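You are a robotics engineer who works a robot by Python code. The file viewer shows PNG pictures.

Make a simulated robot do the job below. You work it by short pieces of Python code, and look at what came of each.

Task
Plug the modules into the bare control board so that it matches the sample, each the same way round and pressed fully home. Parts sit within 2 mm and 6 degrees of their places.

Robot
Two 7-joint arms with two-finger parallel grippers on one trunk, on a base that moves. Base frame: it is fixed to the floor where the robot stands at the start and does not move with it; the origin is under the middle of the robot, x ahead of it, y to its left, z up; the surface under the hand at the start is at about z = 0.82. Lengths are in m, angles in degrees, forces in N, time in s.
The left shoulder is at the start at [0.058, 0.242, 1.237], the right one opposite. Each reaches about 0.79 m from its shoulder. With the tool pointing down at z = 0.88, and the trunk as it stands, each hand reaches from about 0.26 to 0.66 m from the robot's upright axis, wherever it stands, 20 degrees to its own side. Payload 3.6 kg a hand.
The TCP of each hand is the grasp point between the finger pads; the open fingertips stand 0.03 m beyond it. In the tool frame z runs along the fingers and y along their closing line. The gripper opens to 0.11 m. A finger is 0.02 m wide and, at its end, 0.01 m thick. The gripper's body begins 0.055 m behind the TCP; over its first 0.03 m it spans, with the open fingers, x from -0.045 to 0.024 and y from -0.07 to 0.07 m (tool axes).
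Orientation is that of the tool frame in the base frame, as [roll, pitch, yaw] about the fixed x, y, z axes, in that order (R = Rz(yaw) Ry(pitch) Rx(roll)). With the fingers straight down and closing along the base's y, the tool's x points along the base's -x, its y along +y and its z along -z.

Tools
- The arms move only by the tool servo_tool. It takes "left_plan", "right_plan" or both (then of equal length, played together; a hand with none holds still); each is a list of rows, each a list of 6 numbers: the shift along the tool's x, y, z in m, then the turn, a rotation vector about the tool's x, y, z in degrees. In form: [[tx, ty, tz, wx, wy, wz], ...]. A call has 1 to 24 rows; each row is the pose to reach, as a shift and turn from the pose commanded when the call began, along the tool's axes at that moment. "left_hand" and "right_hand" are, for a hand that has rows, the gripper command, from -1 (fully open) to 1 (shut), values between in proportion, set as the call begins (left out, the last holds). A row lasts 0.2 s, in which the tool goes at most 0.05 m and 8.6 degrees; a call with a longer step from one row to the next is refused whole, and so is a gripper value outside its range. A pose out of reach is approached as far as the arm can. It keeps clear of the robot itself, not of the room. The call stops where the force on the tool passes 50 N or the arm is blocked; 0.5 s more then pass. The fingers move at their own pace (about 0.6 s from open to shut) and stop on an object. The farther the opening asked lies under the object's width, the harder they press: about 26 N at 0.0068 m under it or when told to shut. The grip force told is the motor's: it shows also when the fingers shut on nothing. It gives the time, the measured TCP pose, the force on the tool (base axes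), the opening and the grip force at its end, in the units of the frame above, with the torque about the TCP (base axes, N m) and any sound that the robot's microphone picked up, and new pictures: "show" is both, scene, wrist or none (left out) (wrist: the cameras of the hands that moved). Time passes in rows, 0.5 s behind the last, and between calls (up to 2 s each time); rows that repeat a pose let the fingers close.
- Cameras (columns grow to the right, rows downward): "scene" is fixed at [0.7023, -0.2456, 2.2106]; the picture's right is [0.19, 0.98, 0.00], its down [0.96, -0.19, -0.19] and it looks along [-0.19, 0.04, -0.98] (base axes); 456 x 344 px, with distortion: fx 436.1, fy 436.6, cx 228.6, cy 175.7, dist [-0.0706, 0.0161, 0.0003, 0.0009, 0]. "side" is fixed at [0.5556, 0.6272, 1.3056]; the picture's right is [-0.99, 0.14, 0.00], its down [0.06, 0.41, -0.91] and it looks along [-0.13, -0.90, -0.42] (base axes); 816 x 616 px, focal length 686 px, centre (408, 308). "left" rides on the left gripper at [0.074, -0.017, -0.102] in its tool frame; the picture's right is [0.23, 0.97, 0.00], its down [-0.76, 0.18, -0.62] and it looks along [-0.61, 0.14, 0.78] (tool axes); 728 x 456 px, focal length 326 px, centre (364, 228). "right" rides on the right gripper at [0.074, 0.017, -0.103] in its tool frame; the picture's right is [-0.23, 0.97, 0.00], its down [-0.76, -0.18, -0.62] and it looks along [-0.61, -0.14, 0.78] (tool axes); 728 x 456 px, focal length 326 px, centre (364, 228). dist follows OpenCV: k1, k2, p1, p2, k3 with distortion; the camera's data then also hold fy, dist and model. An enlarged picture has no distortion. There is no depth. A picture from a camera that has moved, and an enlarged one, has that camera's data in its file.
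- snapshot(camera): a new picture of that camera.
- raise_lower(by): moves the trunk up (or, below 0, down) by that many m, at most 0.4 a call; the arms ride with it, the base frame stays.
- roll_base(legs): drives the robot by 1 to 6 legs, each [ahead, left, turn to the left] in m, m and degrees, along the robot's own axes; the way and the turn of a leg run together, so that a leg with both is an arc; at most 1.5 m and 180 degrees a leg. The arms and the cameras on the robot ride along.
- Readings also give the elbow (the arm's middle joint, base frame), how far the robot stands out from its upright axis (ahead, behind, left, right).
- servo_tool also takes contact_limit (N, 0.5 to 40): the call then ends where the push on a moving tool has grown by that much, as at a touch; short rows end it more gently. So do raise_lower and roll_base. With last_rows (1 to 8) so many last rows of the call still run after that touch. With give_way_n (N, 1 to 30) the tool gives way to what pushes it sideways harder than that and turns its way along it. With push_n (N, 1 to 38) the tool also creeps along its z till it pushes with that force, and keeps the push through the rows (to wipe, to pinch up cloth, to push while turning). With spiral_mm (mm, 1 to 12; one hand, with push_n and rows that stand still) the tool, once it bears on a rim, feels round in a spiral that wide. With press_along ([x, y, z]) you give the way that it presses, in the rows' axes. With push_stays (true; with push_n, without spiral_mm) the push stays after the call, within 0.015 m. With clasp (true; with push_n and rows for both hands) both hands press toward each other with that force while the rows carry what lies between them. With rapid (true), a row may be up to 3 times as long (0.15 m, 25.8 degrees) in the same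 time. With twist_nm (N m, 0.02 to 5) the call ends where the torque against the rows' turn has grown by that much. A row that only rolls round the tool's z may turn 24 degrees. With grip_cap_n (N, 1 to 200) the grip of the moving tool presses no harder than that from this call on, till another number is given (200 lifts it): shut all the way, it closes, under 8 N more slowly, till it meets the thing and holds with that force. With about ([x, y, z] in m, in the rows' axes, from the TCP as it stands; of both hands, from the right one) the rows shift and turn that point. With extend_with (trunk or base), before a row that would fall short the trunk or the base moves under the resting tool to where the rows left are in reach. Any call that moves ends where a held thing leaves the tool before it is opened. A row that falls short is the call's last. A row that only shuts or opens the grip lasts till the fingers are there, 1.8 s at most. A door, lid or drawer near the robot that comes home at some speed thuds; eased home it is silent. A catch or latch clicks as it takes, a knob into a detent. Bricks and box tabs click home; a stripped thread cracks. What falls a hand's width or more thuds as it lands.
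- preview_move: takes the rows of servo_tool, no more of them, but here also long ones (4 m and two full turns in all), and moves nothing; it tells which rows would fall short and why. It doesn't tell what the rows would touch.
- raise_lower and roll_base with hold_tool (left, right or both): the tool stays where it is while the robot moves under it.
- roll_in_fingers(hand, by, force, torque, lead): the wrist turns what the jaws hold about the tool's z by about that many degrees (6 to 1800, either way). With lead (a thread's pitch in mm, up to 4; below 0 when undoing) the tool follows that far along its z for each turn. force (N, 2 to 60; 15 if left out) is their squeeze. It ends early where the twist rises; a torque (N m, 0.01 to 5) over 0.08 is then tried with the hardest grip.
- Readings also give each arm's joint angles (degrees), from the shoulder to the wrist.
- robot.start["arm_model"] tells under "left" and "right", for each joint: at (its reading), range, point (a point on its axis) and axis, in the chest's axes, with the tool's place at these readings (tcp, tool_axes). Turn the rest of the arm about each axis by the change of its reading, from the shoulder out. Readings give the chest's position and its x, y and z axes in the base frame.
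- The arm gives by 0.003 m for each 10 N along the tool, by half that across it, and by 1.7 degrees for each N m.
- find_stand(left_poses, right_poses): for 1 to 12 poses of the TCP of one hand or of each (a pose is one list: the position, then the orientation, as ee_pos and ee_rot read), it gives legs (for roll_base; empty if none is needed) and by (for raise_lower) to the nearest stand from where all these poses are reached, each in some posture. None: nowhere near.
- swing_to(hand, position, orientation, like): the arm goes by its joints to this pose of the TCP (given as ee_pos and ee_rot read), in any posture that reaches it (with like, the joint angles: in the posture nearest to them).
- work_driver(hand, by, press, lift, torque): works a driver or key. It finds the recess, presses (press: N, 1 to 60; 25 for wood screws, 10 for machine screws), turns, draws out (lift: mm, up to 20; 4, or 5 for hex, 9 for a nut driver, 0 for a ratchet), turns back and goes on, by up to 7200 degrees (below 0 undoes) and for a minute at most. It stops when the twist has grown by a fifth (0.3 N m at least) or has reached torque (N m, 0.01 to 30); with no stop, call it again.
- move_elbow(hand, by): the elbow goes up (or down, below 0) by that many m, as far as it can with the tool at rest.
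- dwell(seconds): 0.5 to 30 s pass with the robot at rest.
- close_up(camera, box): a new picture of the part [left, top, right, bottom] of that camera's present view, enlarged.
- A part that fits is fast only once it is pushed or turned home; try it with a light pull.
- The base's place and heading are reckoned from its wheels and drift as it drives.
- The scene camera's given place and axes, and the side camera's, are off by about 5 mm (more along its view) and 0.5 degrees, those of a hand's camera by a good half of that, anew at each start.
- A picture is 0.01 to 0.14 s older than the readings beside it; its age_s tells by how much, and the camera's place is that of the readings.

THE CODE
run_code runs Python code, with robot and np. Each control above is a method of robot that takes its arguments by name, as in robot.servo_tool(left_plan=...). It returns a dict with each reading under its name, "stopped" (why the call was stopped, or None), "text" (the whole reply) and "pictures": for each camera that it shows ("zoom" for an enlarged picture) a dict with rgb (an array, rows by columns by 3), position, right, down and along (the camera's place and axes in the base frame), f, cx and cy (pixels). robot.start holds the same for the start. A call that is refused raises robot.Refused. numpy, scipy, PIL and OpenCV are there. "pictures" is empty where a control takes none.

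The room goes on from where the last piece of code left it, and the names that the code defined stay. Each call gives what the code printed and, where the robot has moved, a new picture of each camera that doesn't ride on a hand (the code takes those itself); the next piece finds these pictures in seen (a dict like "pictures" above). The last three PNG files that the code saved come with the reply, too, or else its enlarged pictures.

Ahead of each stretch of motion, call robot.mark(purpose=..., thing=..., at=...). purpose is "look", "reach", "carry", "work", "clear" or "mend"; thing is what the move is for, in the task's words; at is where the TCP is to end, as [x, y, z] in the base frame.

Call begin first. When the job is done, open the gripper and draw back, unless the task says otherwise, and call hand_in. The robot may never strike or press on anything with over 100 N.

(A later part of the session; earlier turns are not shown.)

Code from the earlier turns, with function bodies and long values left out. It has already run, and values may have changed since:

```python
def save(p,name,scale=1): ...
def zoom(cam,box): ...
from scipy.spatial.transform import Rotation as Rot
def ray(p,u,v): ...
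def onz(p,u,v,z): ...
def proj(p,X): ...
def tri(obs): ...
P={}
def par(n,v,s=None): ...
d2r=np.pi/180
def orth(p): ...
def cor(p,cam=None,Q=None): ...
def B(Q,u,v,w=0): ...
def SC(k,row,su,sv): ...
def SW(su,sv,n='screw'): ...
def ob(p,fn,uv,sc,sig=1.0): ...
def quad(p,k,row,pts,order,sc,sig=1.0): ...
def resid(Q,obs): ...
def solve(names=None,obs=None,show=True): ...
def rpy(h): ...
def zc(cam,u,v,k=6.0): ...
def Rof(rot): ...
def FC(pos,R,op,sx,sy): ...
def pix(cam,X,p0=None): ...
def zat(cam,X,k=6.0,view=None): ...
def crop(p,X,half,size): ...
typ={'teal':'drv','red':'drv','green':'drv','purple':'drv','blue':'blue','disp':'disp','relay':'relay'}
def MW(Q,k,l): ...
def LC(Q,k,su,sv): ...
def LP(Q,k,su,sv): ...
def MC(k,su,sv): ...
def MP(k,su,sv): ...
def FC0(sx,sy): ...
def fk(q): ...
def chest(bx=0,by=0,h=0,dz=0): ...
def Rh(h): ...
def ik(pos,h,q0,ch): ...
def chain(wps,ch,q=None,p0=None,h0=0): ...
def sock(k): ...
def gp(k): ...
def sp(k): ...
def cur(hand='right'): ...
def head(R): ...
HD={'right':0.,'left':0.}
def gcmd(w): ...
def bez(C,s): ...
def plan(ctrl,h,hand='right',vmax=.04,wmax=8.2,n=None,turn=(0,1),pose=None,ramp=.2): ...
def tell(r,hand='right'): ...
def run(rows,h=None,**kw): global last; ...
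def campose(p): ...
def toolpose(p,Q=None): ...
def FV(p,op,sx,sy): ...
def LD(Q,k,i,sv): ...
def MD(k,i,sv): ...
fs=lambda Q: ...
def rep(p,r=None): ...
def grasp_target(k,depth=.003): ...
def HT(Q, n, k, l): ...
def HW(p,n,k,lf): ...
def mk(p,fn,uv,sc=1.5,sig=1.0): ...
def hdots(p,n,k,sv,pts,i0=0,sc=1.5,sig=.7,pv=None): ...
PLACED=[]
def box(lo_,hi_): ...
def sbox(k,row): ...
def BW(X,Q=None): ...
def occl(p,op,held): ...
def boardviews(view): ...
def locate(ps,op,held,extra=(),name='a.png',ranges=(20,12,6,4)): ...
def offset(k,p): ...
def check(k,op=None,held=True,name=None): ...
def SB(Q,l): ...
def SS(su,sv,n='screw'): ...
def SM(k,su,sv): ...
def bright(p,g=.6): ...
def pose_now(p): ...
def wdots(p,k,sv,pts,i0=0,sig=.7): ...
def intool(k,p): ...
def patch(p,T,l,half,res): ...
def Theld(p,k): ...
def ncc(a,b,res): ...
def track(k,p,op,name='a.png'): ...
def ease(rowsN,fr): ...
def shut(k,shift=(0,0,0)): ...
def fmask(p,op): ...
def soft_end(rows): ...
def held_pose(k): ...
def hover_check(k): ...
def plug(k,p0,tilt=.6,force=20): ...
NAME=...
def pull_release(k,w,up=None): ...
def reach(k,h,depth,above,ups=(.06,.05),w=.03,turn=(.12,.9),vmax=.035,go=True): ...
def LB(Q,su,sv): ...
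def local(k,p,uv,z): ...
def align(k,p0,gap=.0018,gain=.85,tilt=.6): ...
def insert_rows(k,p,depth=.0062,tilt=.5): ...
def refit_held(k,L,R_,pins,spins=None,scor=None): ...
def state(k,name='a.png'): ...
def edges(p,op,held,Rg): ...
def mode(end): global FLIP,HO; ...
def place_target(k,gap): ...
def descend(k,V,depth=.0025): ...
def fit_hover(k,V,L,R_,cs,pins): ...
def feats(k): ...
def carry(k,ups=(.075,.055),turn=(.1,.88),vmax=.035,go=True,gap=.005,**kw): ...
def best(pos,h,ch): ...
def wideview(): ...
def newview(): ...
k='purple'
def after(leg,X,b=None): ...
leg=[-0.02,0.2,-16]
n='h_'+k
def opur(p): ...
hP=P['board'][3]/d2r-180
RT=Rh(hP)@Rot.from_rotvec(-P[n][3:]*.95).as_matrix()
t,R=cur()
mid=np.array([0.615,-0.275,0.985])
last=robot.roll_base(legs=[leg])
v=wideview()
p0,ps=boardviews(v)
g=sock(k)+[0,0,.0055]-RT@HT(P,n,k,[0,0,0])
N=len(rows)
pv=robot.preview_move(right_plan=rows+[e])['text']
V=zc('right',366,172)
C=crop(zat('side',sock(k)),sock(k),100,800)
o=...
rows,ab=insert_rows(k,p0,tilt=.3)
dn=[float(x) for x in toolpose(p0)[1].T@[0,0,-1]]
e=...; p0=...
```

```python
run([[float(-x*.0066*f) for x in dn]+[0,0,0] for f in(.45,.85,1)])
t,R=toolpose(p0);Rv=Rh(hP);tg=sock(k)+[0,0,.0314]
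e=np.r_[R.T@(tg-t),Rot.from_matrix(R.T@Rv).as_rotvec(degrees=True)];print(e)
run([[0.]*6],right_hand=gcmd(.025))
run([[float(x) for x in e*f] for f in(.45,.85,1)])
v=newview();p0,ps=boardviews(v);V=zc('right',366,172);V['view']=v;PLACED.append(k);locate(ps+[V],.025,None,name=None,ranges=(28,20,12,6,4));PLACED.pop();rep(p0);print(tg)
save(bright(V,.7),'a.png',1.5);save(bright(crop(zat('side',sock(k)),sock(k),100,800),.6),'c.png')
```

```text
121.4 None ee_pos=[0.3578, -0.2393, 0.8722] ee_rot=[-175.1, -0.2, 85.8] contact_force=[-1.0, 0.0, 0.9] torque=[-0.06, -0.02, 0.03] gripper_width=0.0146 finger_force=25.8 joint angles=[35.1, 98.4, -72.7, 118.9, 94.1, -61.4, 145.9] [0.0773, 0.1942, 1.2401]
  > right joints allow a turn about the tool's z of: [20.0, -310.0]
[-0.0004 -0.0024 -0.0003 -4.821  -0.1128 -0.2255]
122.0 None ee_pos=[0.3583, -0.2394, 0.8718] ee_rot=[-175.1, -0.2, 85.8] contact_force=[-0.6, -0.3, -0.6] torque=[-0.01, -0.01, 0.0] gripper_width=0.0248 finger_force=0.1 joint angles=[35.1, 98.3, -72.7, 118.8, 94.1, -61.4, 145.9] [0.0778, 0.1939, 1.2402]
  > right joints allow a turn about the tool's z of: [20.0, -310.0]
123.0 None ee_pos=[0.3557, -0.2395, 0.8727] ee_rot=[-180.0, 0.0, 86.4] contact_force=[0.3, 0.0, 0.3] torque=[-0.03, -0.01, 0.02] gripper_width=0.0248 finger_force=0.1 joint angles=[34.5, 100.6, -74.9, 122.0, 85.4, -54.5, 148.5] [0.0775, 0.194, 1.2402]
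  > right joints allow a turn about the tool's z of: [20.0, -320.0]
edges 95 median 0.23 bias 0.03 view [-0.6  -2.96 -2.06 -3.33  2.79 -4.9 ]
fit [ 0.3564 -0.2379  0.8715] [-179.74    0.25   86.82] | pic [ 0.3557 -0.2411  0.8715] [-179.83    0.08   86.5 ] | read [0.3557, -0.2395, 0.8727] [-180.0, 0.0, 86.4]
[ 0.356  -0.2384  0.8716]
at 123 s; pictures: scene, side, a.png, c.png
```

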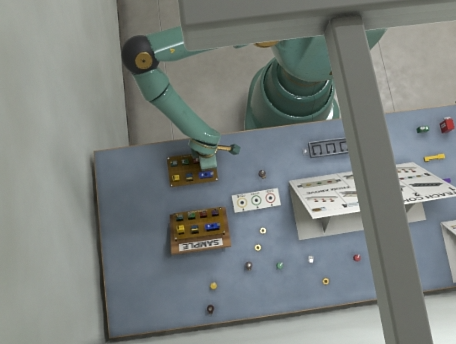

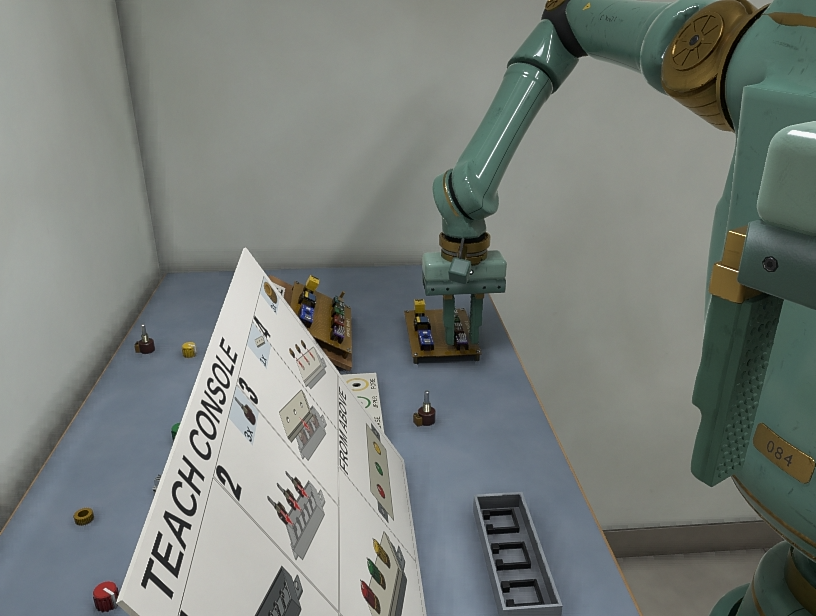

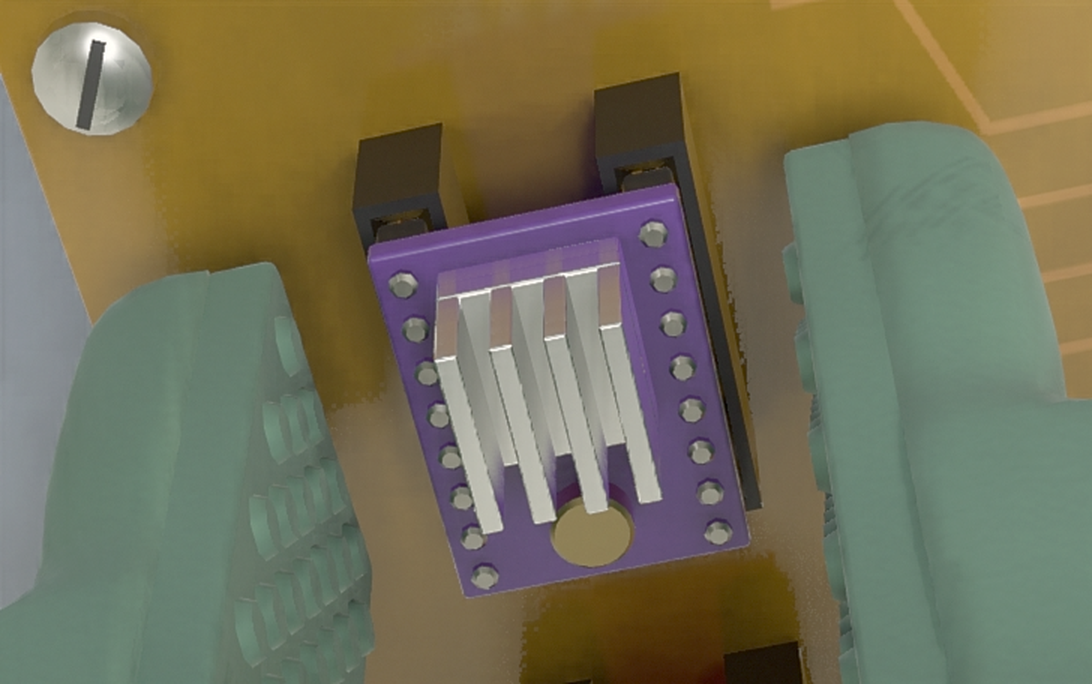

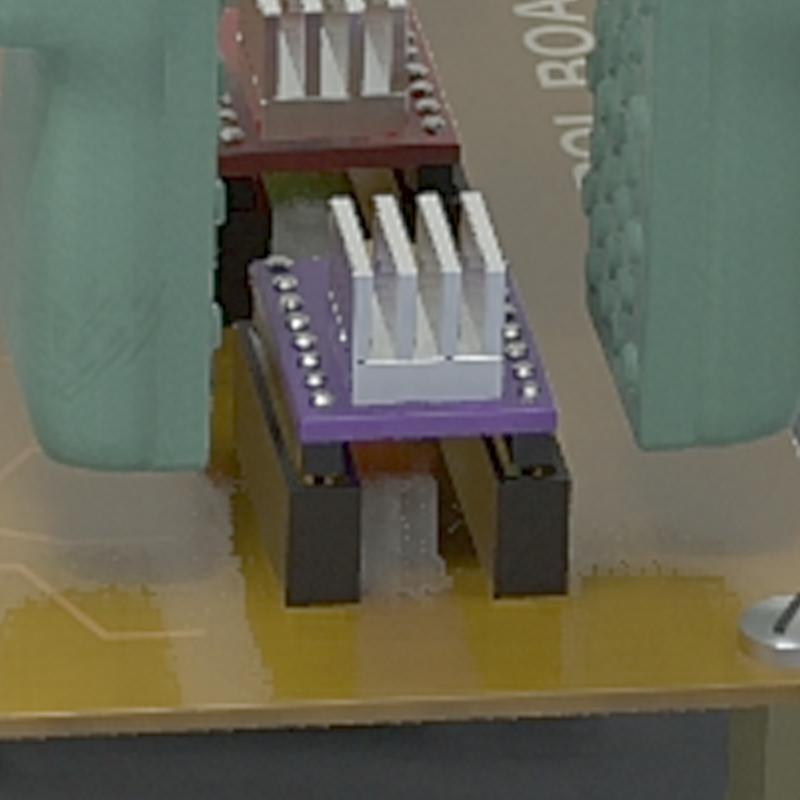

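```python
def sideim(k): return bright(crop(zat('side',sock(k)),sock(k),75,600),.6)
run([[0.]*6],right_hand=1.0);assert last['right_gripper_width']<.016
run([[0.]*6]*4,push_n=19);i1=sideim(k)
up=last['right_contact_force'][2]/2600+.0008
run([[0,0,-float(up*f),0,0,0] for f in (.4,.75,.93,1)]);i2=sideim(k)
save(np.hstack([i1,i2]),'a.png')
```

```text
123.6 None ee_pos=[0.3558, -0.2395, 0.8725] ee_rot=[-179.8, 0.0, 86.3] contact_force=[0.9, 0.6, -0.7] torque=[-0.01, 0.02, 0.03] gripper_width=0.0148 finger_force=25.6 joint angles=[34.5, 100.6, -74.8, 122.0, 85.5, -54.5, 148.4] [0.0775, 0.194, 1.2402]
  > right joints allow a turn about the tool's z of: [20.0, -320.0]
124.7 None ee_pos=[0.3555, -0.24, 0.8715] ee_rot=[-180.0, 0.2, 86.4] contact_force=[-2.7, -1.1, 16.6] torque=[0.05, 0.02, 0.02] gripper_width=0.0148 finger_force=26.0 joint angles=[34.4, 100.4, -74.8, 121.7, 85.3, -54.3, 148.4] [0.0756, 0.1946, 1.2396]
  > right joints allow a turn about the tool's z of: [20.0, -320.0]
125.7 None ee_pos=[0.3556, -0.2401, 0.8715] ee_rot=[-179.7, 0.0, 86.4] contact_force=[-0.4, -0.6, 0.5] torque=[-0.03, 0.03, -0.01] gripper_width=0.0148 finger_force=25.8 joint angles=[34.3, 100.5, -74.7, 121.9, 85.4, -54.4, 148.5] [0.0771, 0.1933, 1.2394]
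  > right joints allow a turn about the tool's z of: [20.0, -320.0]
at 126 s; pictures: scene, side, a.png
```

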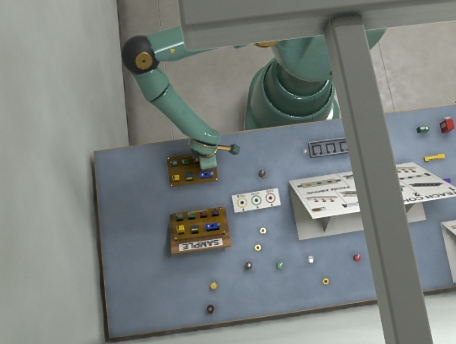

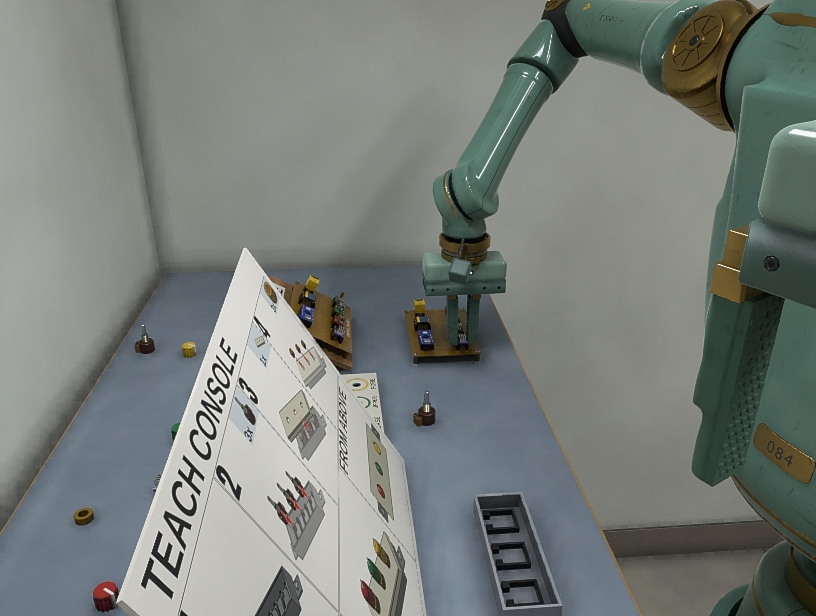

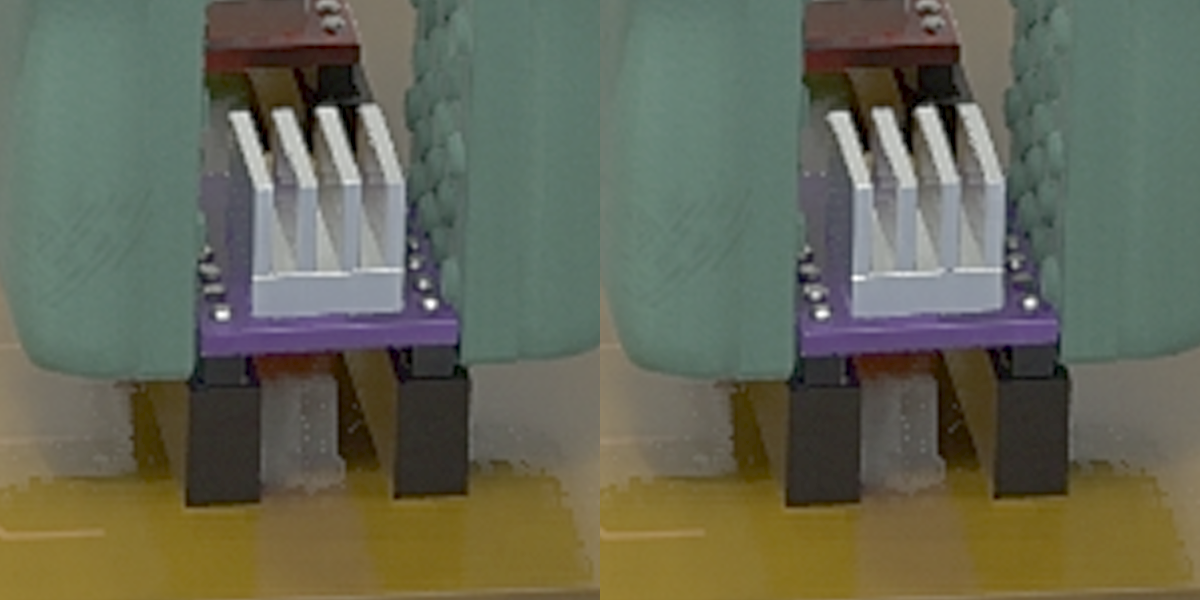

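```python
z0=last['right_ee_pos'][2]
run([[0,0,-z,0,0,0] for z in(.0008,.0014)]);i1=sideim(k)
assert last['right_contact_force'][2]<-1 and last['right_ee_pos'][2]-z0<.0008
t,R=cur();end=np.array([0.355,-0.15,1.0])
robot.mark(purpose='clear',thing=NAME[k],at=[float(x) for x in end])
run([[0.]*6],right_hand=gcmd(.034));PLACED.append(k)
rows=plan([t+[0,0,.09],end],-85,turn=(.3,1),vmax=.035)
pv=robot.preview_move(right_plan=rows)['text'];print(pv);assert pv.startswith('every row')
run(rows,-85)
F1=zat('side',B(P,0,0));save(bright(F1,.75),'a.png',1.8)
F2=zat('scene',B(P,0,0));F3=zoom('scene',[160,200,236,257]);save(np.hstack([F2['rgb'],F3['rgb']]),'b.png',1.9)
v=newview();p0,ps=boardviews(v);locate(ps,.034,None,name=None,ranges=(28,20,12,6,4));F4=zat('right',B(P,0,0),k=2.2,view=v);save(bright(F4,.8),'c.png',1.8)
```

```text
126.2 None ee_pos=[0.3556, -0.2401, 0.8715] ee_rot=[-179.7, 0.0, 86.4] contact_force=[-0.7, -0.4, -3.2] torque=[0.03, -0.01, 0.0] gripper_width=0.0148 finger_force=26.3 joint angles=[34.3, 100.5, -74.7, 121.9, 85.5, -54.4, 148.4] [0.0773, 0.1931, 1.2394]
  > right joints allow a turn about the tool's z of: [20.0, -320.0]
127.0 None ee_pos=[0.3548, -0.2392, 0.8732] ee_rot=[-179.7, -0.1, 86.4] contact_force=[0.2, 0.2, -0.2] torque=[-0.03, 0.0, -0.01] gripper_width=0.0339 finger_force=0.0 joint angles=[34.4, 100.7, -74.5, 121.9, 86.0, -54.6, 148.2] [0.0773, 0.1932, 1.2395]
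  > right joints allow a turn about the tool's z of: [20.0, -320.0]
every row is in reach
128.6 None ee_pos=[0.3553, -0.1512, 1.0006] ee_rot=[179.5, -0.1, 94.9] contact_force=[0.0, 0.2, 0.3] torque=[0.04, 0.02, 0.01] gripper_width=0.0339 finger_force=0.0 joint angles=[38.4, 106.2, -52.0, 142.9, 106.0, -80.1, 161.0] [0.0772, 0.1934, 1.2395]
  > right joints allow a turn about the tool's z of: [10.0, -330.0]
edges 317 median 0.01 bias -0.01 view [-0.21 -2.34 -0.59 -2.57  4.52 -6.09]
at 129 s; pictures: scene, side, a.png, b.png, c.png
```

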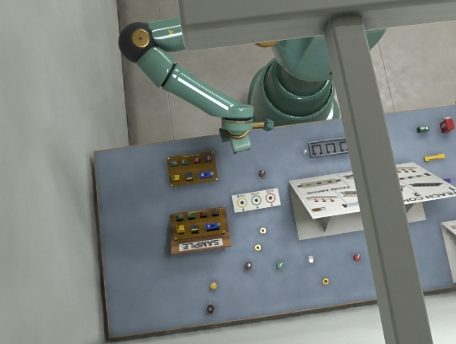

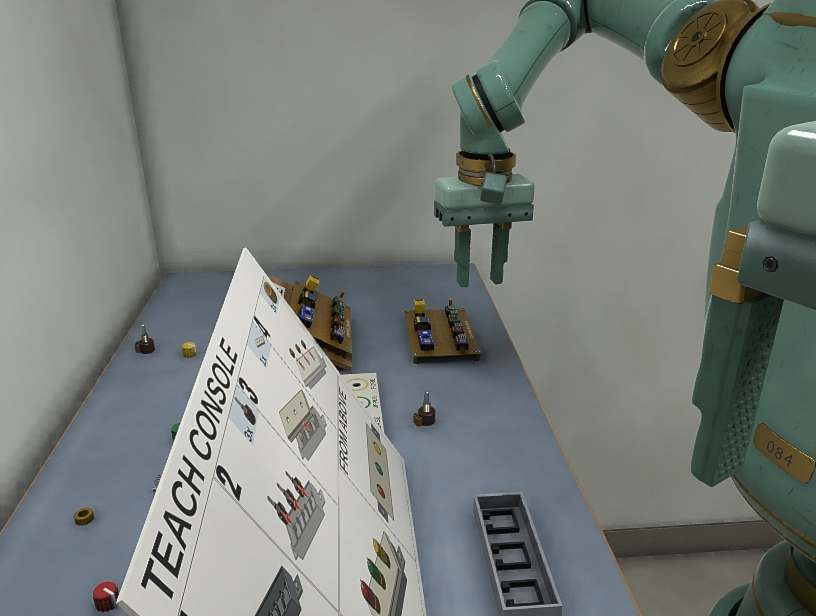

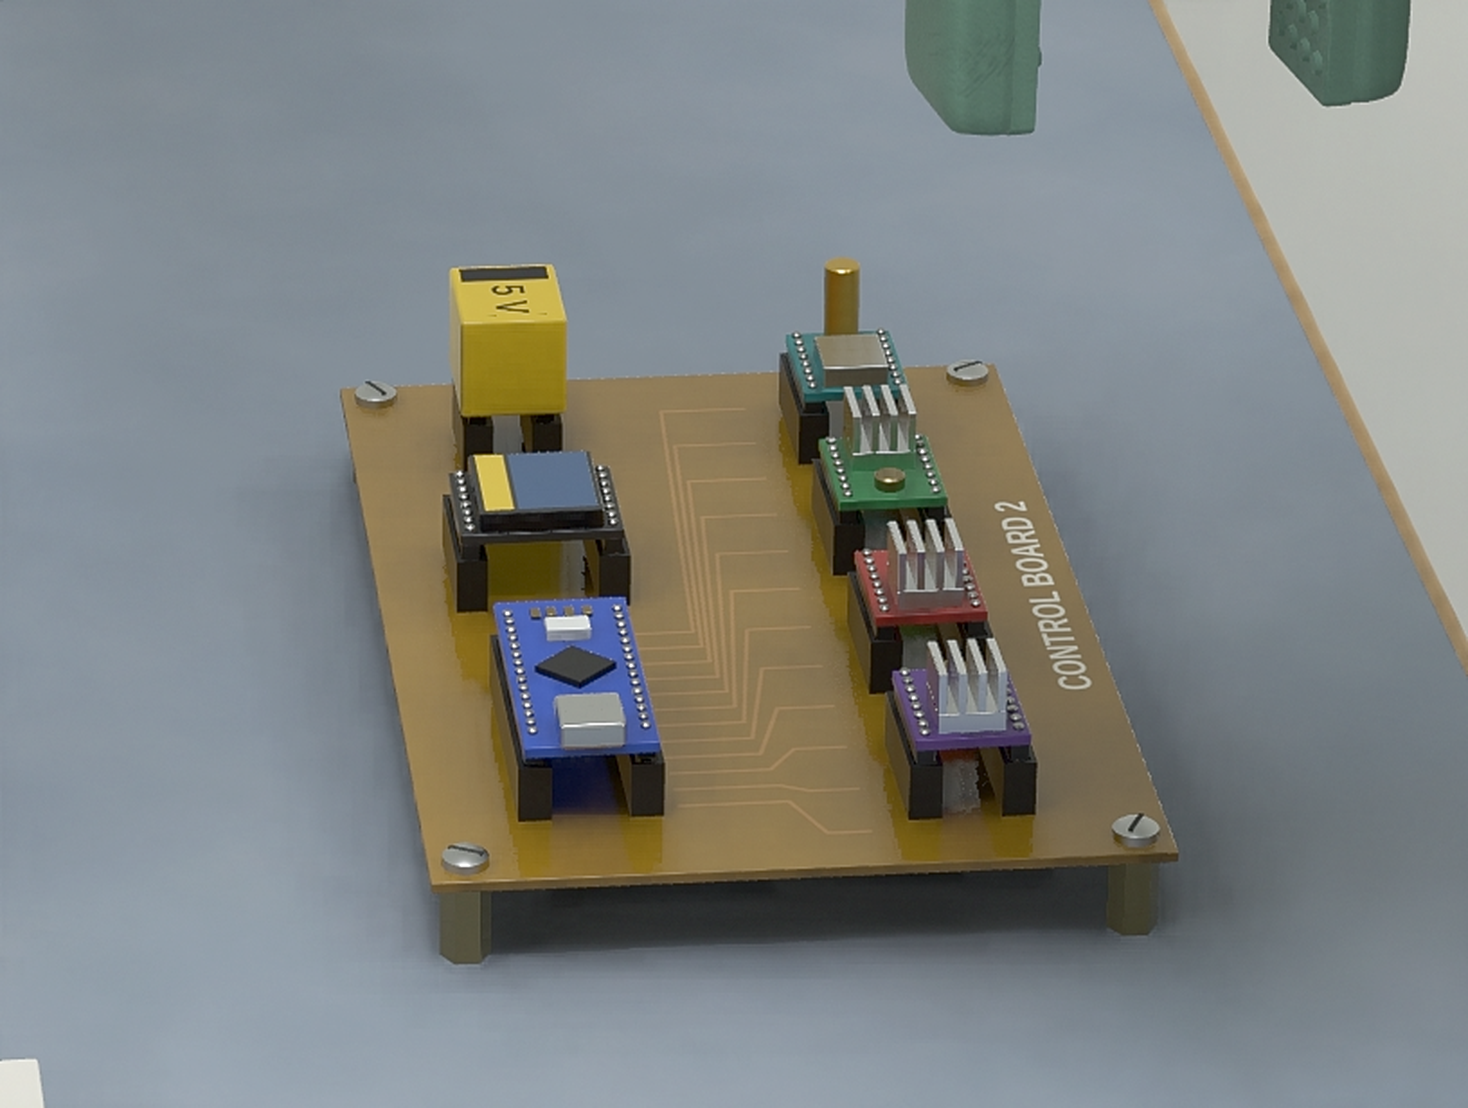

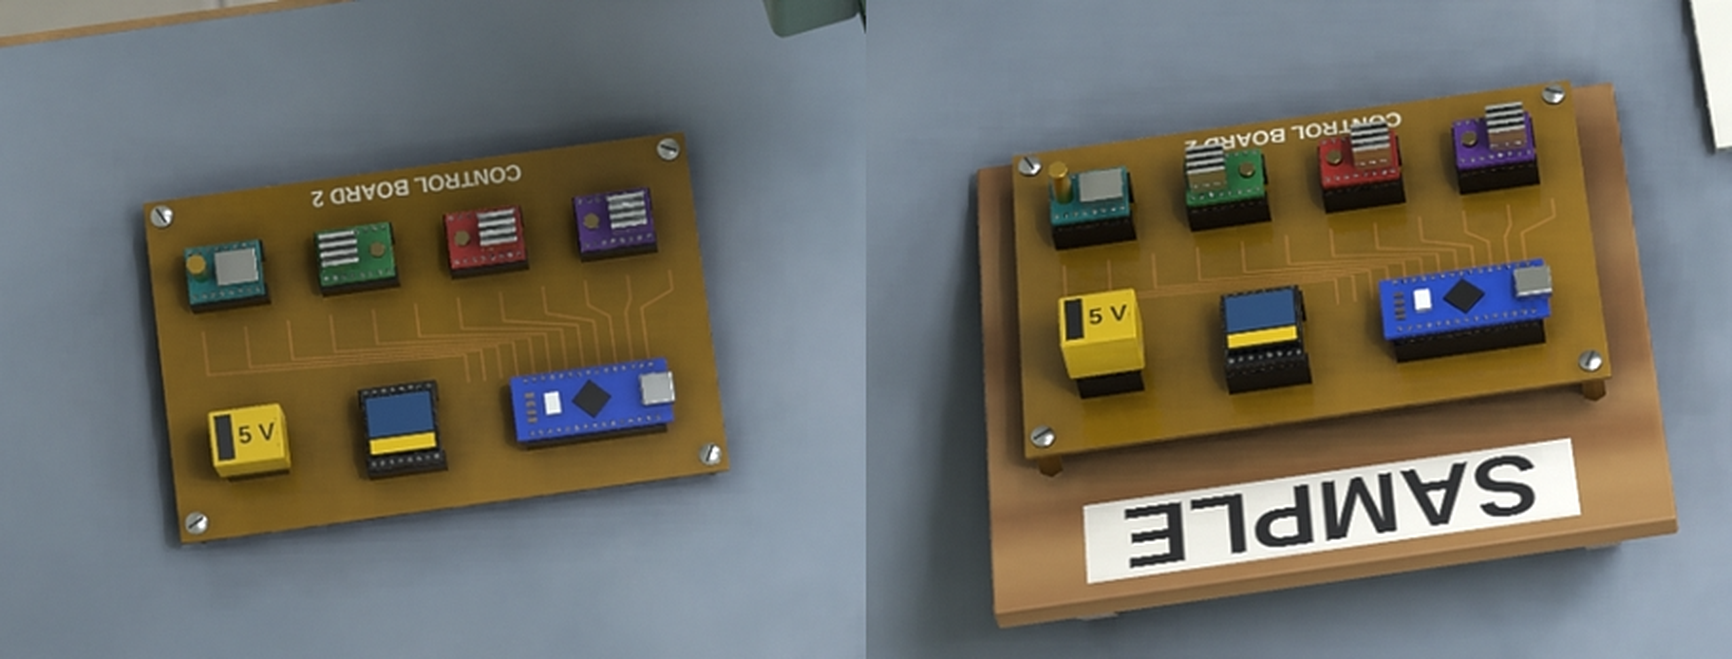

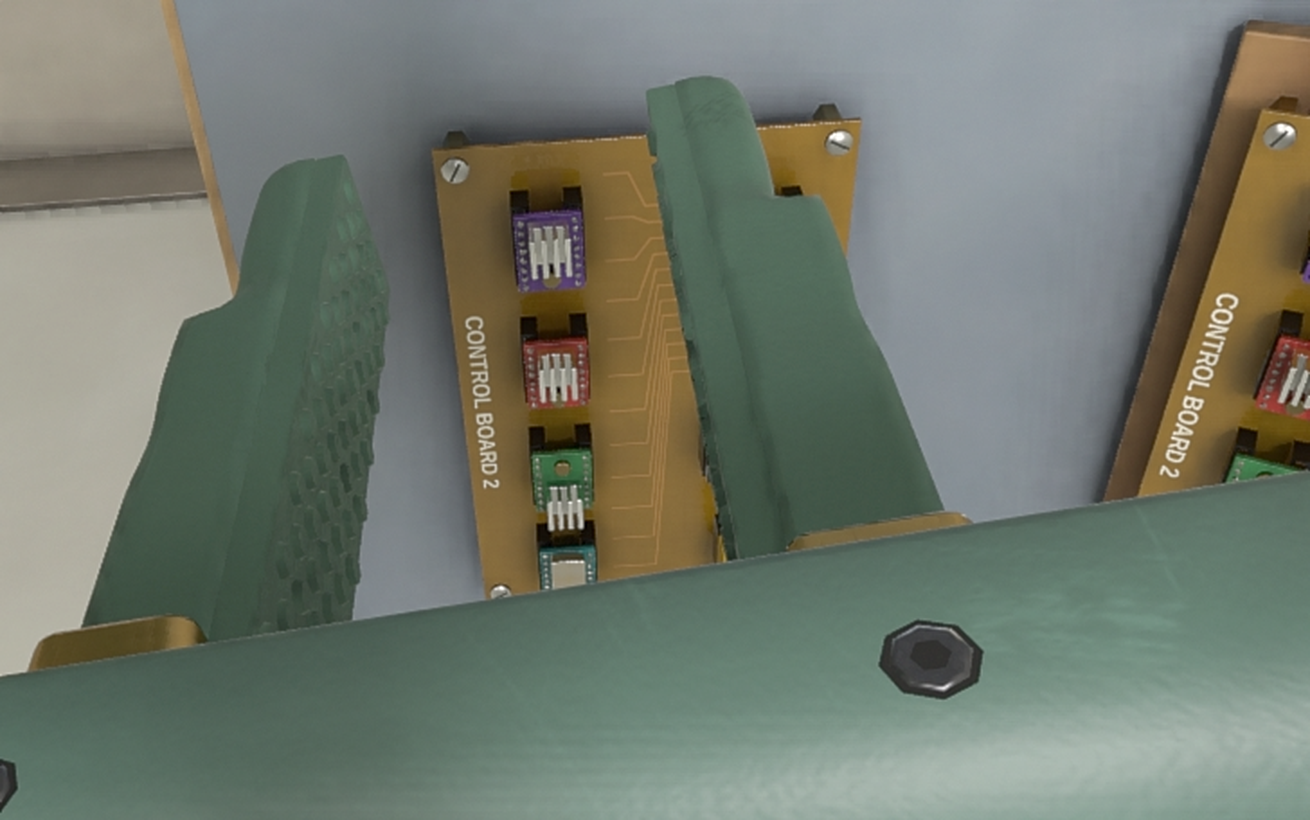

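```python
for kk,uv in {'blue':(522,749),'disp':(461,535),'purple':(914,741),'red':(877,615),'green':(838,502),'teal':(803,392),'relay':(460,322)}.items():
    d=P['d_'+typ[kk]];u,v_=P['s_'+kk][:2];zs_=np.linspace(0,.022,441)
    pr=proj(cor(F1),np.array([B(P,u+d[0]/2,v_-d[1]/2,z) for z in zs_]))*1.8;i=np.abs(pr[:,1]-uv[1]).argmin()
    print(kk,'pin depth mm',round((d[2]-zs_[i])*1000,1),'across mm',round((uv[0]-pr[i,0])/7.2,1))
a=robot.start['pictures']['scene']['rgb'];b=robot.snapshot(camera='scene')['pictures']['scene']['rgb']
save(np.hstack([a,b]),'a.png',1.9)
```

```text
blue pin depth mm 5.9 across mm -0.5
disp pin depth mm 6.1 across mm -0.1
purple pin depth mm 6.3 across mm -0.2
red pin depth mm 6.0 across mm 0.1
green pin depth mm 6.6 across mm -0.1
teal pin depth mm 6.4 across mm -0.2
relay pin depth mm 6.2 across mm -0.2
at 129 s; pictures: a.png
```

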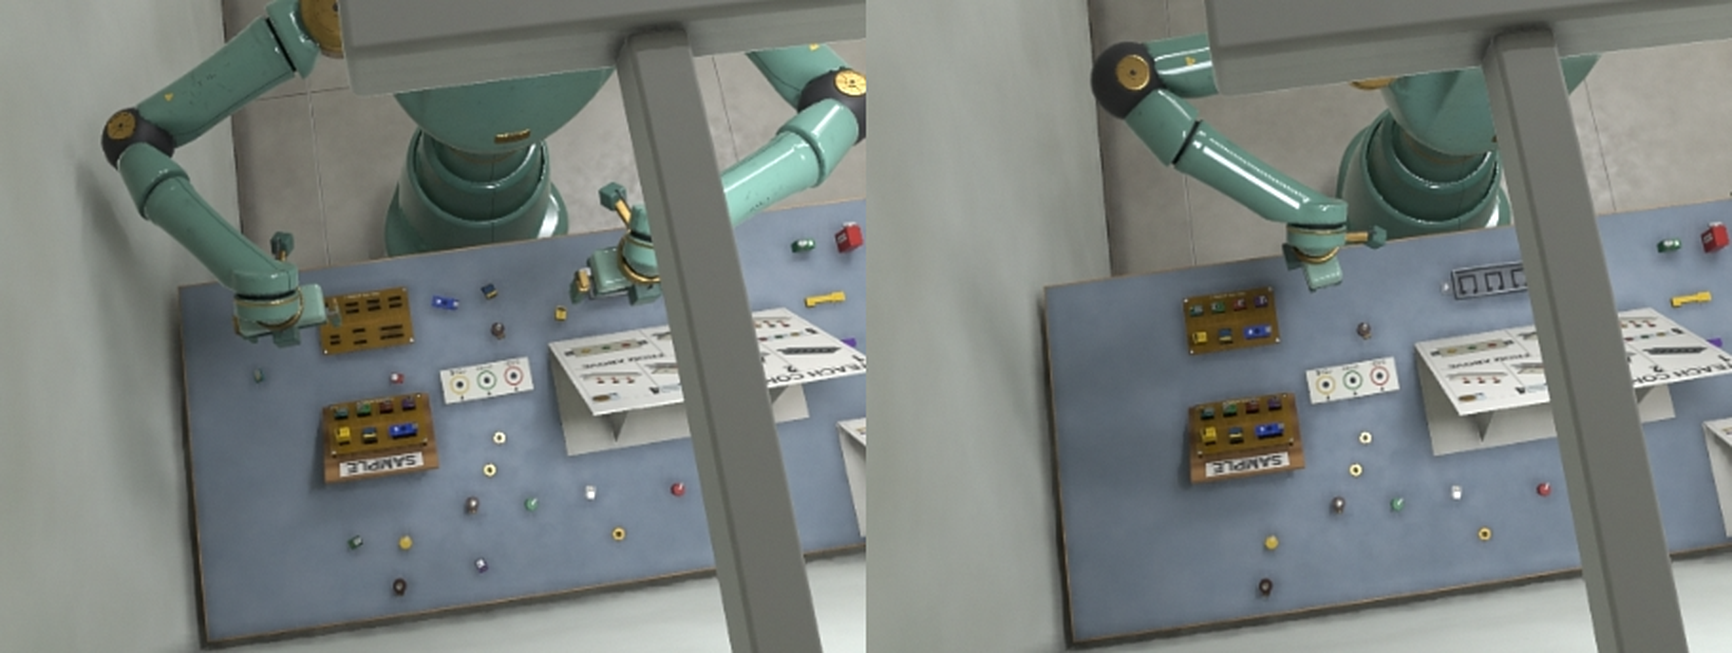

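Request:
hand_in()

```text
Handed in.
```

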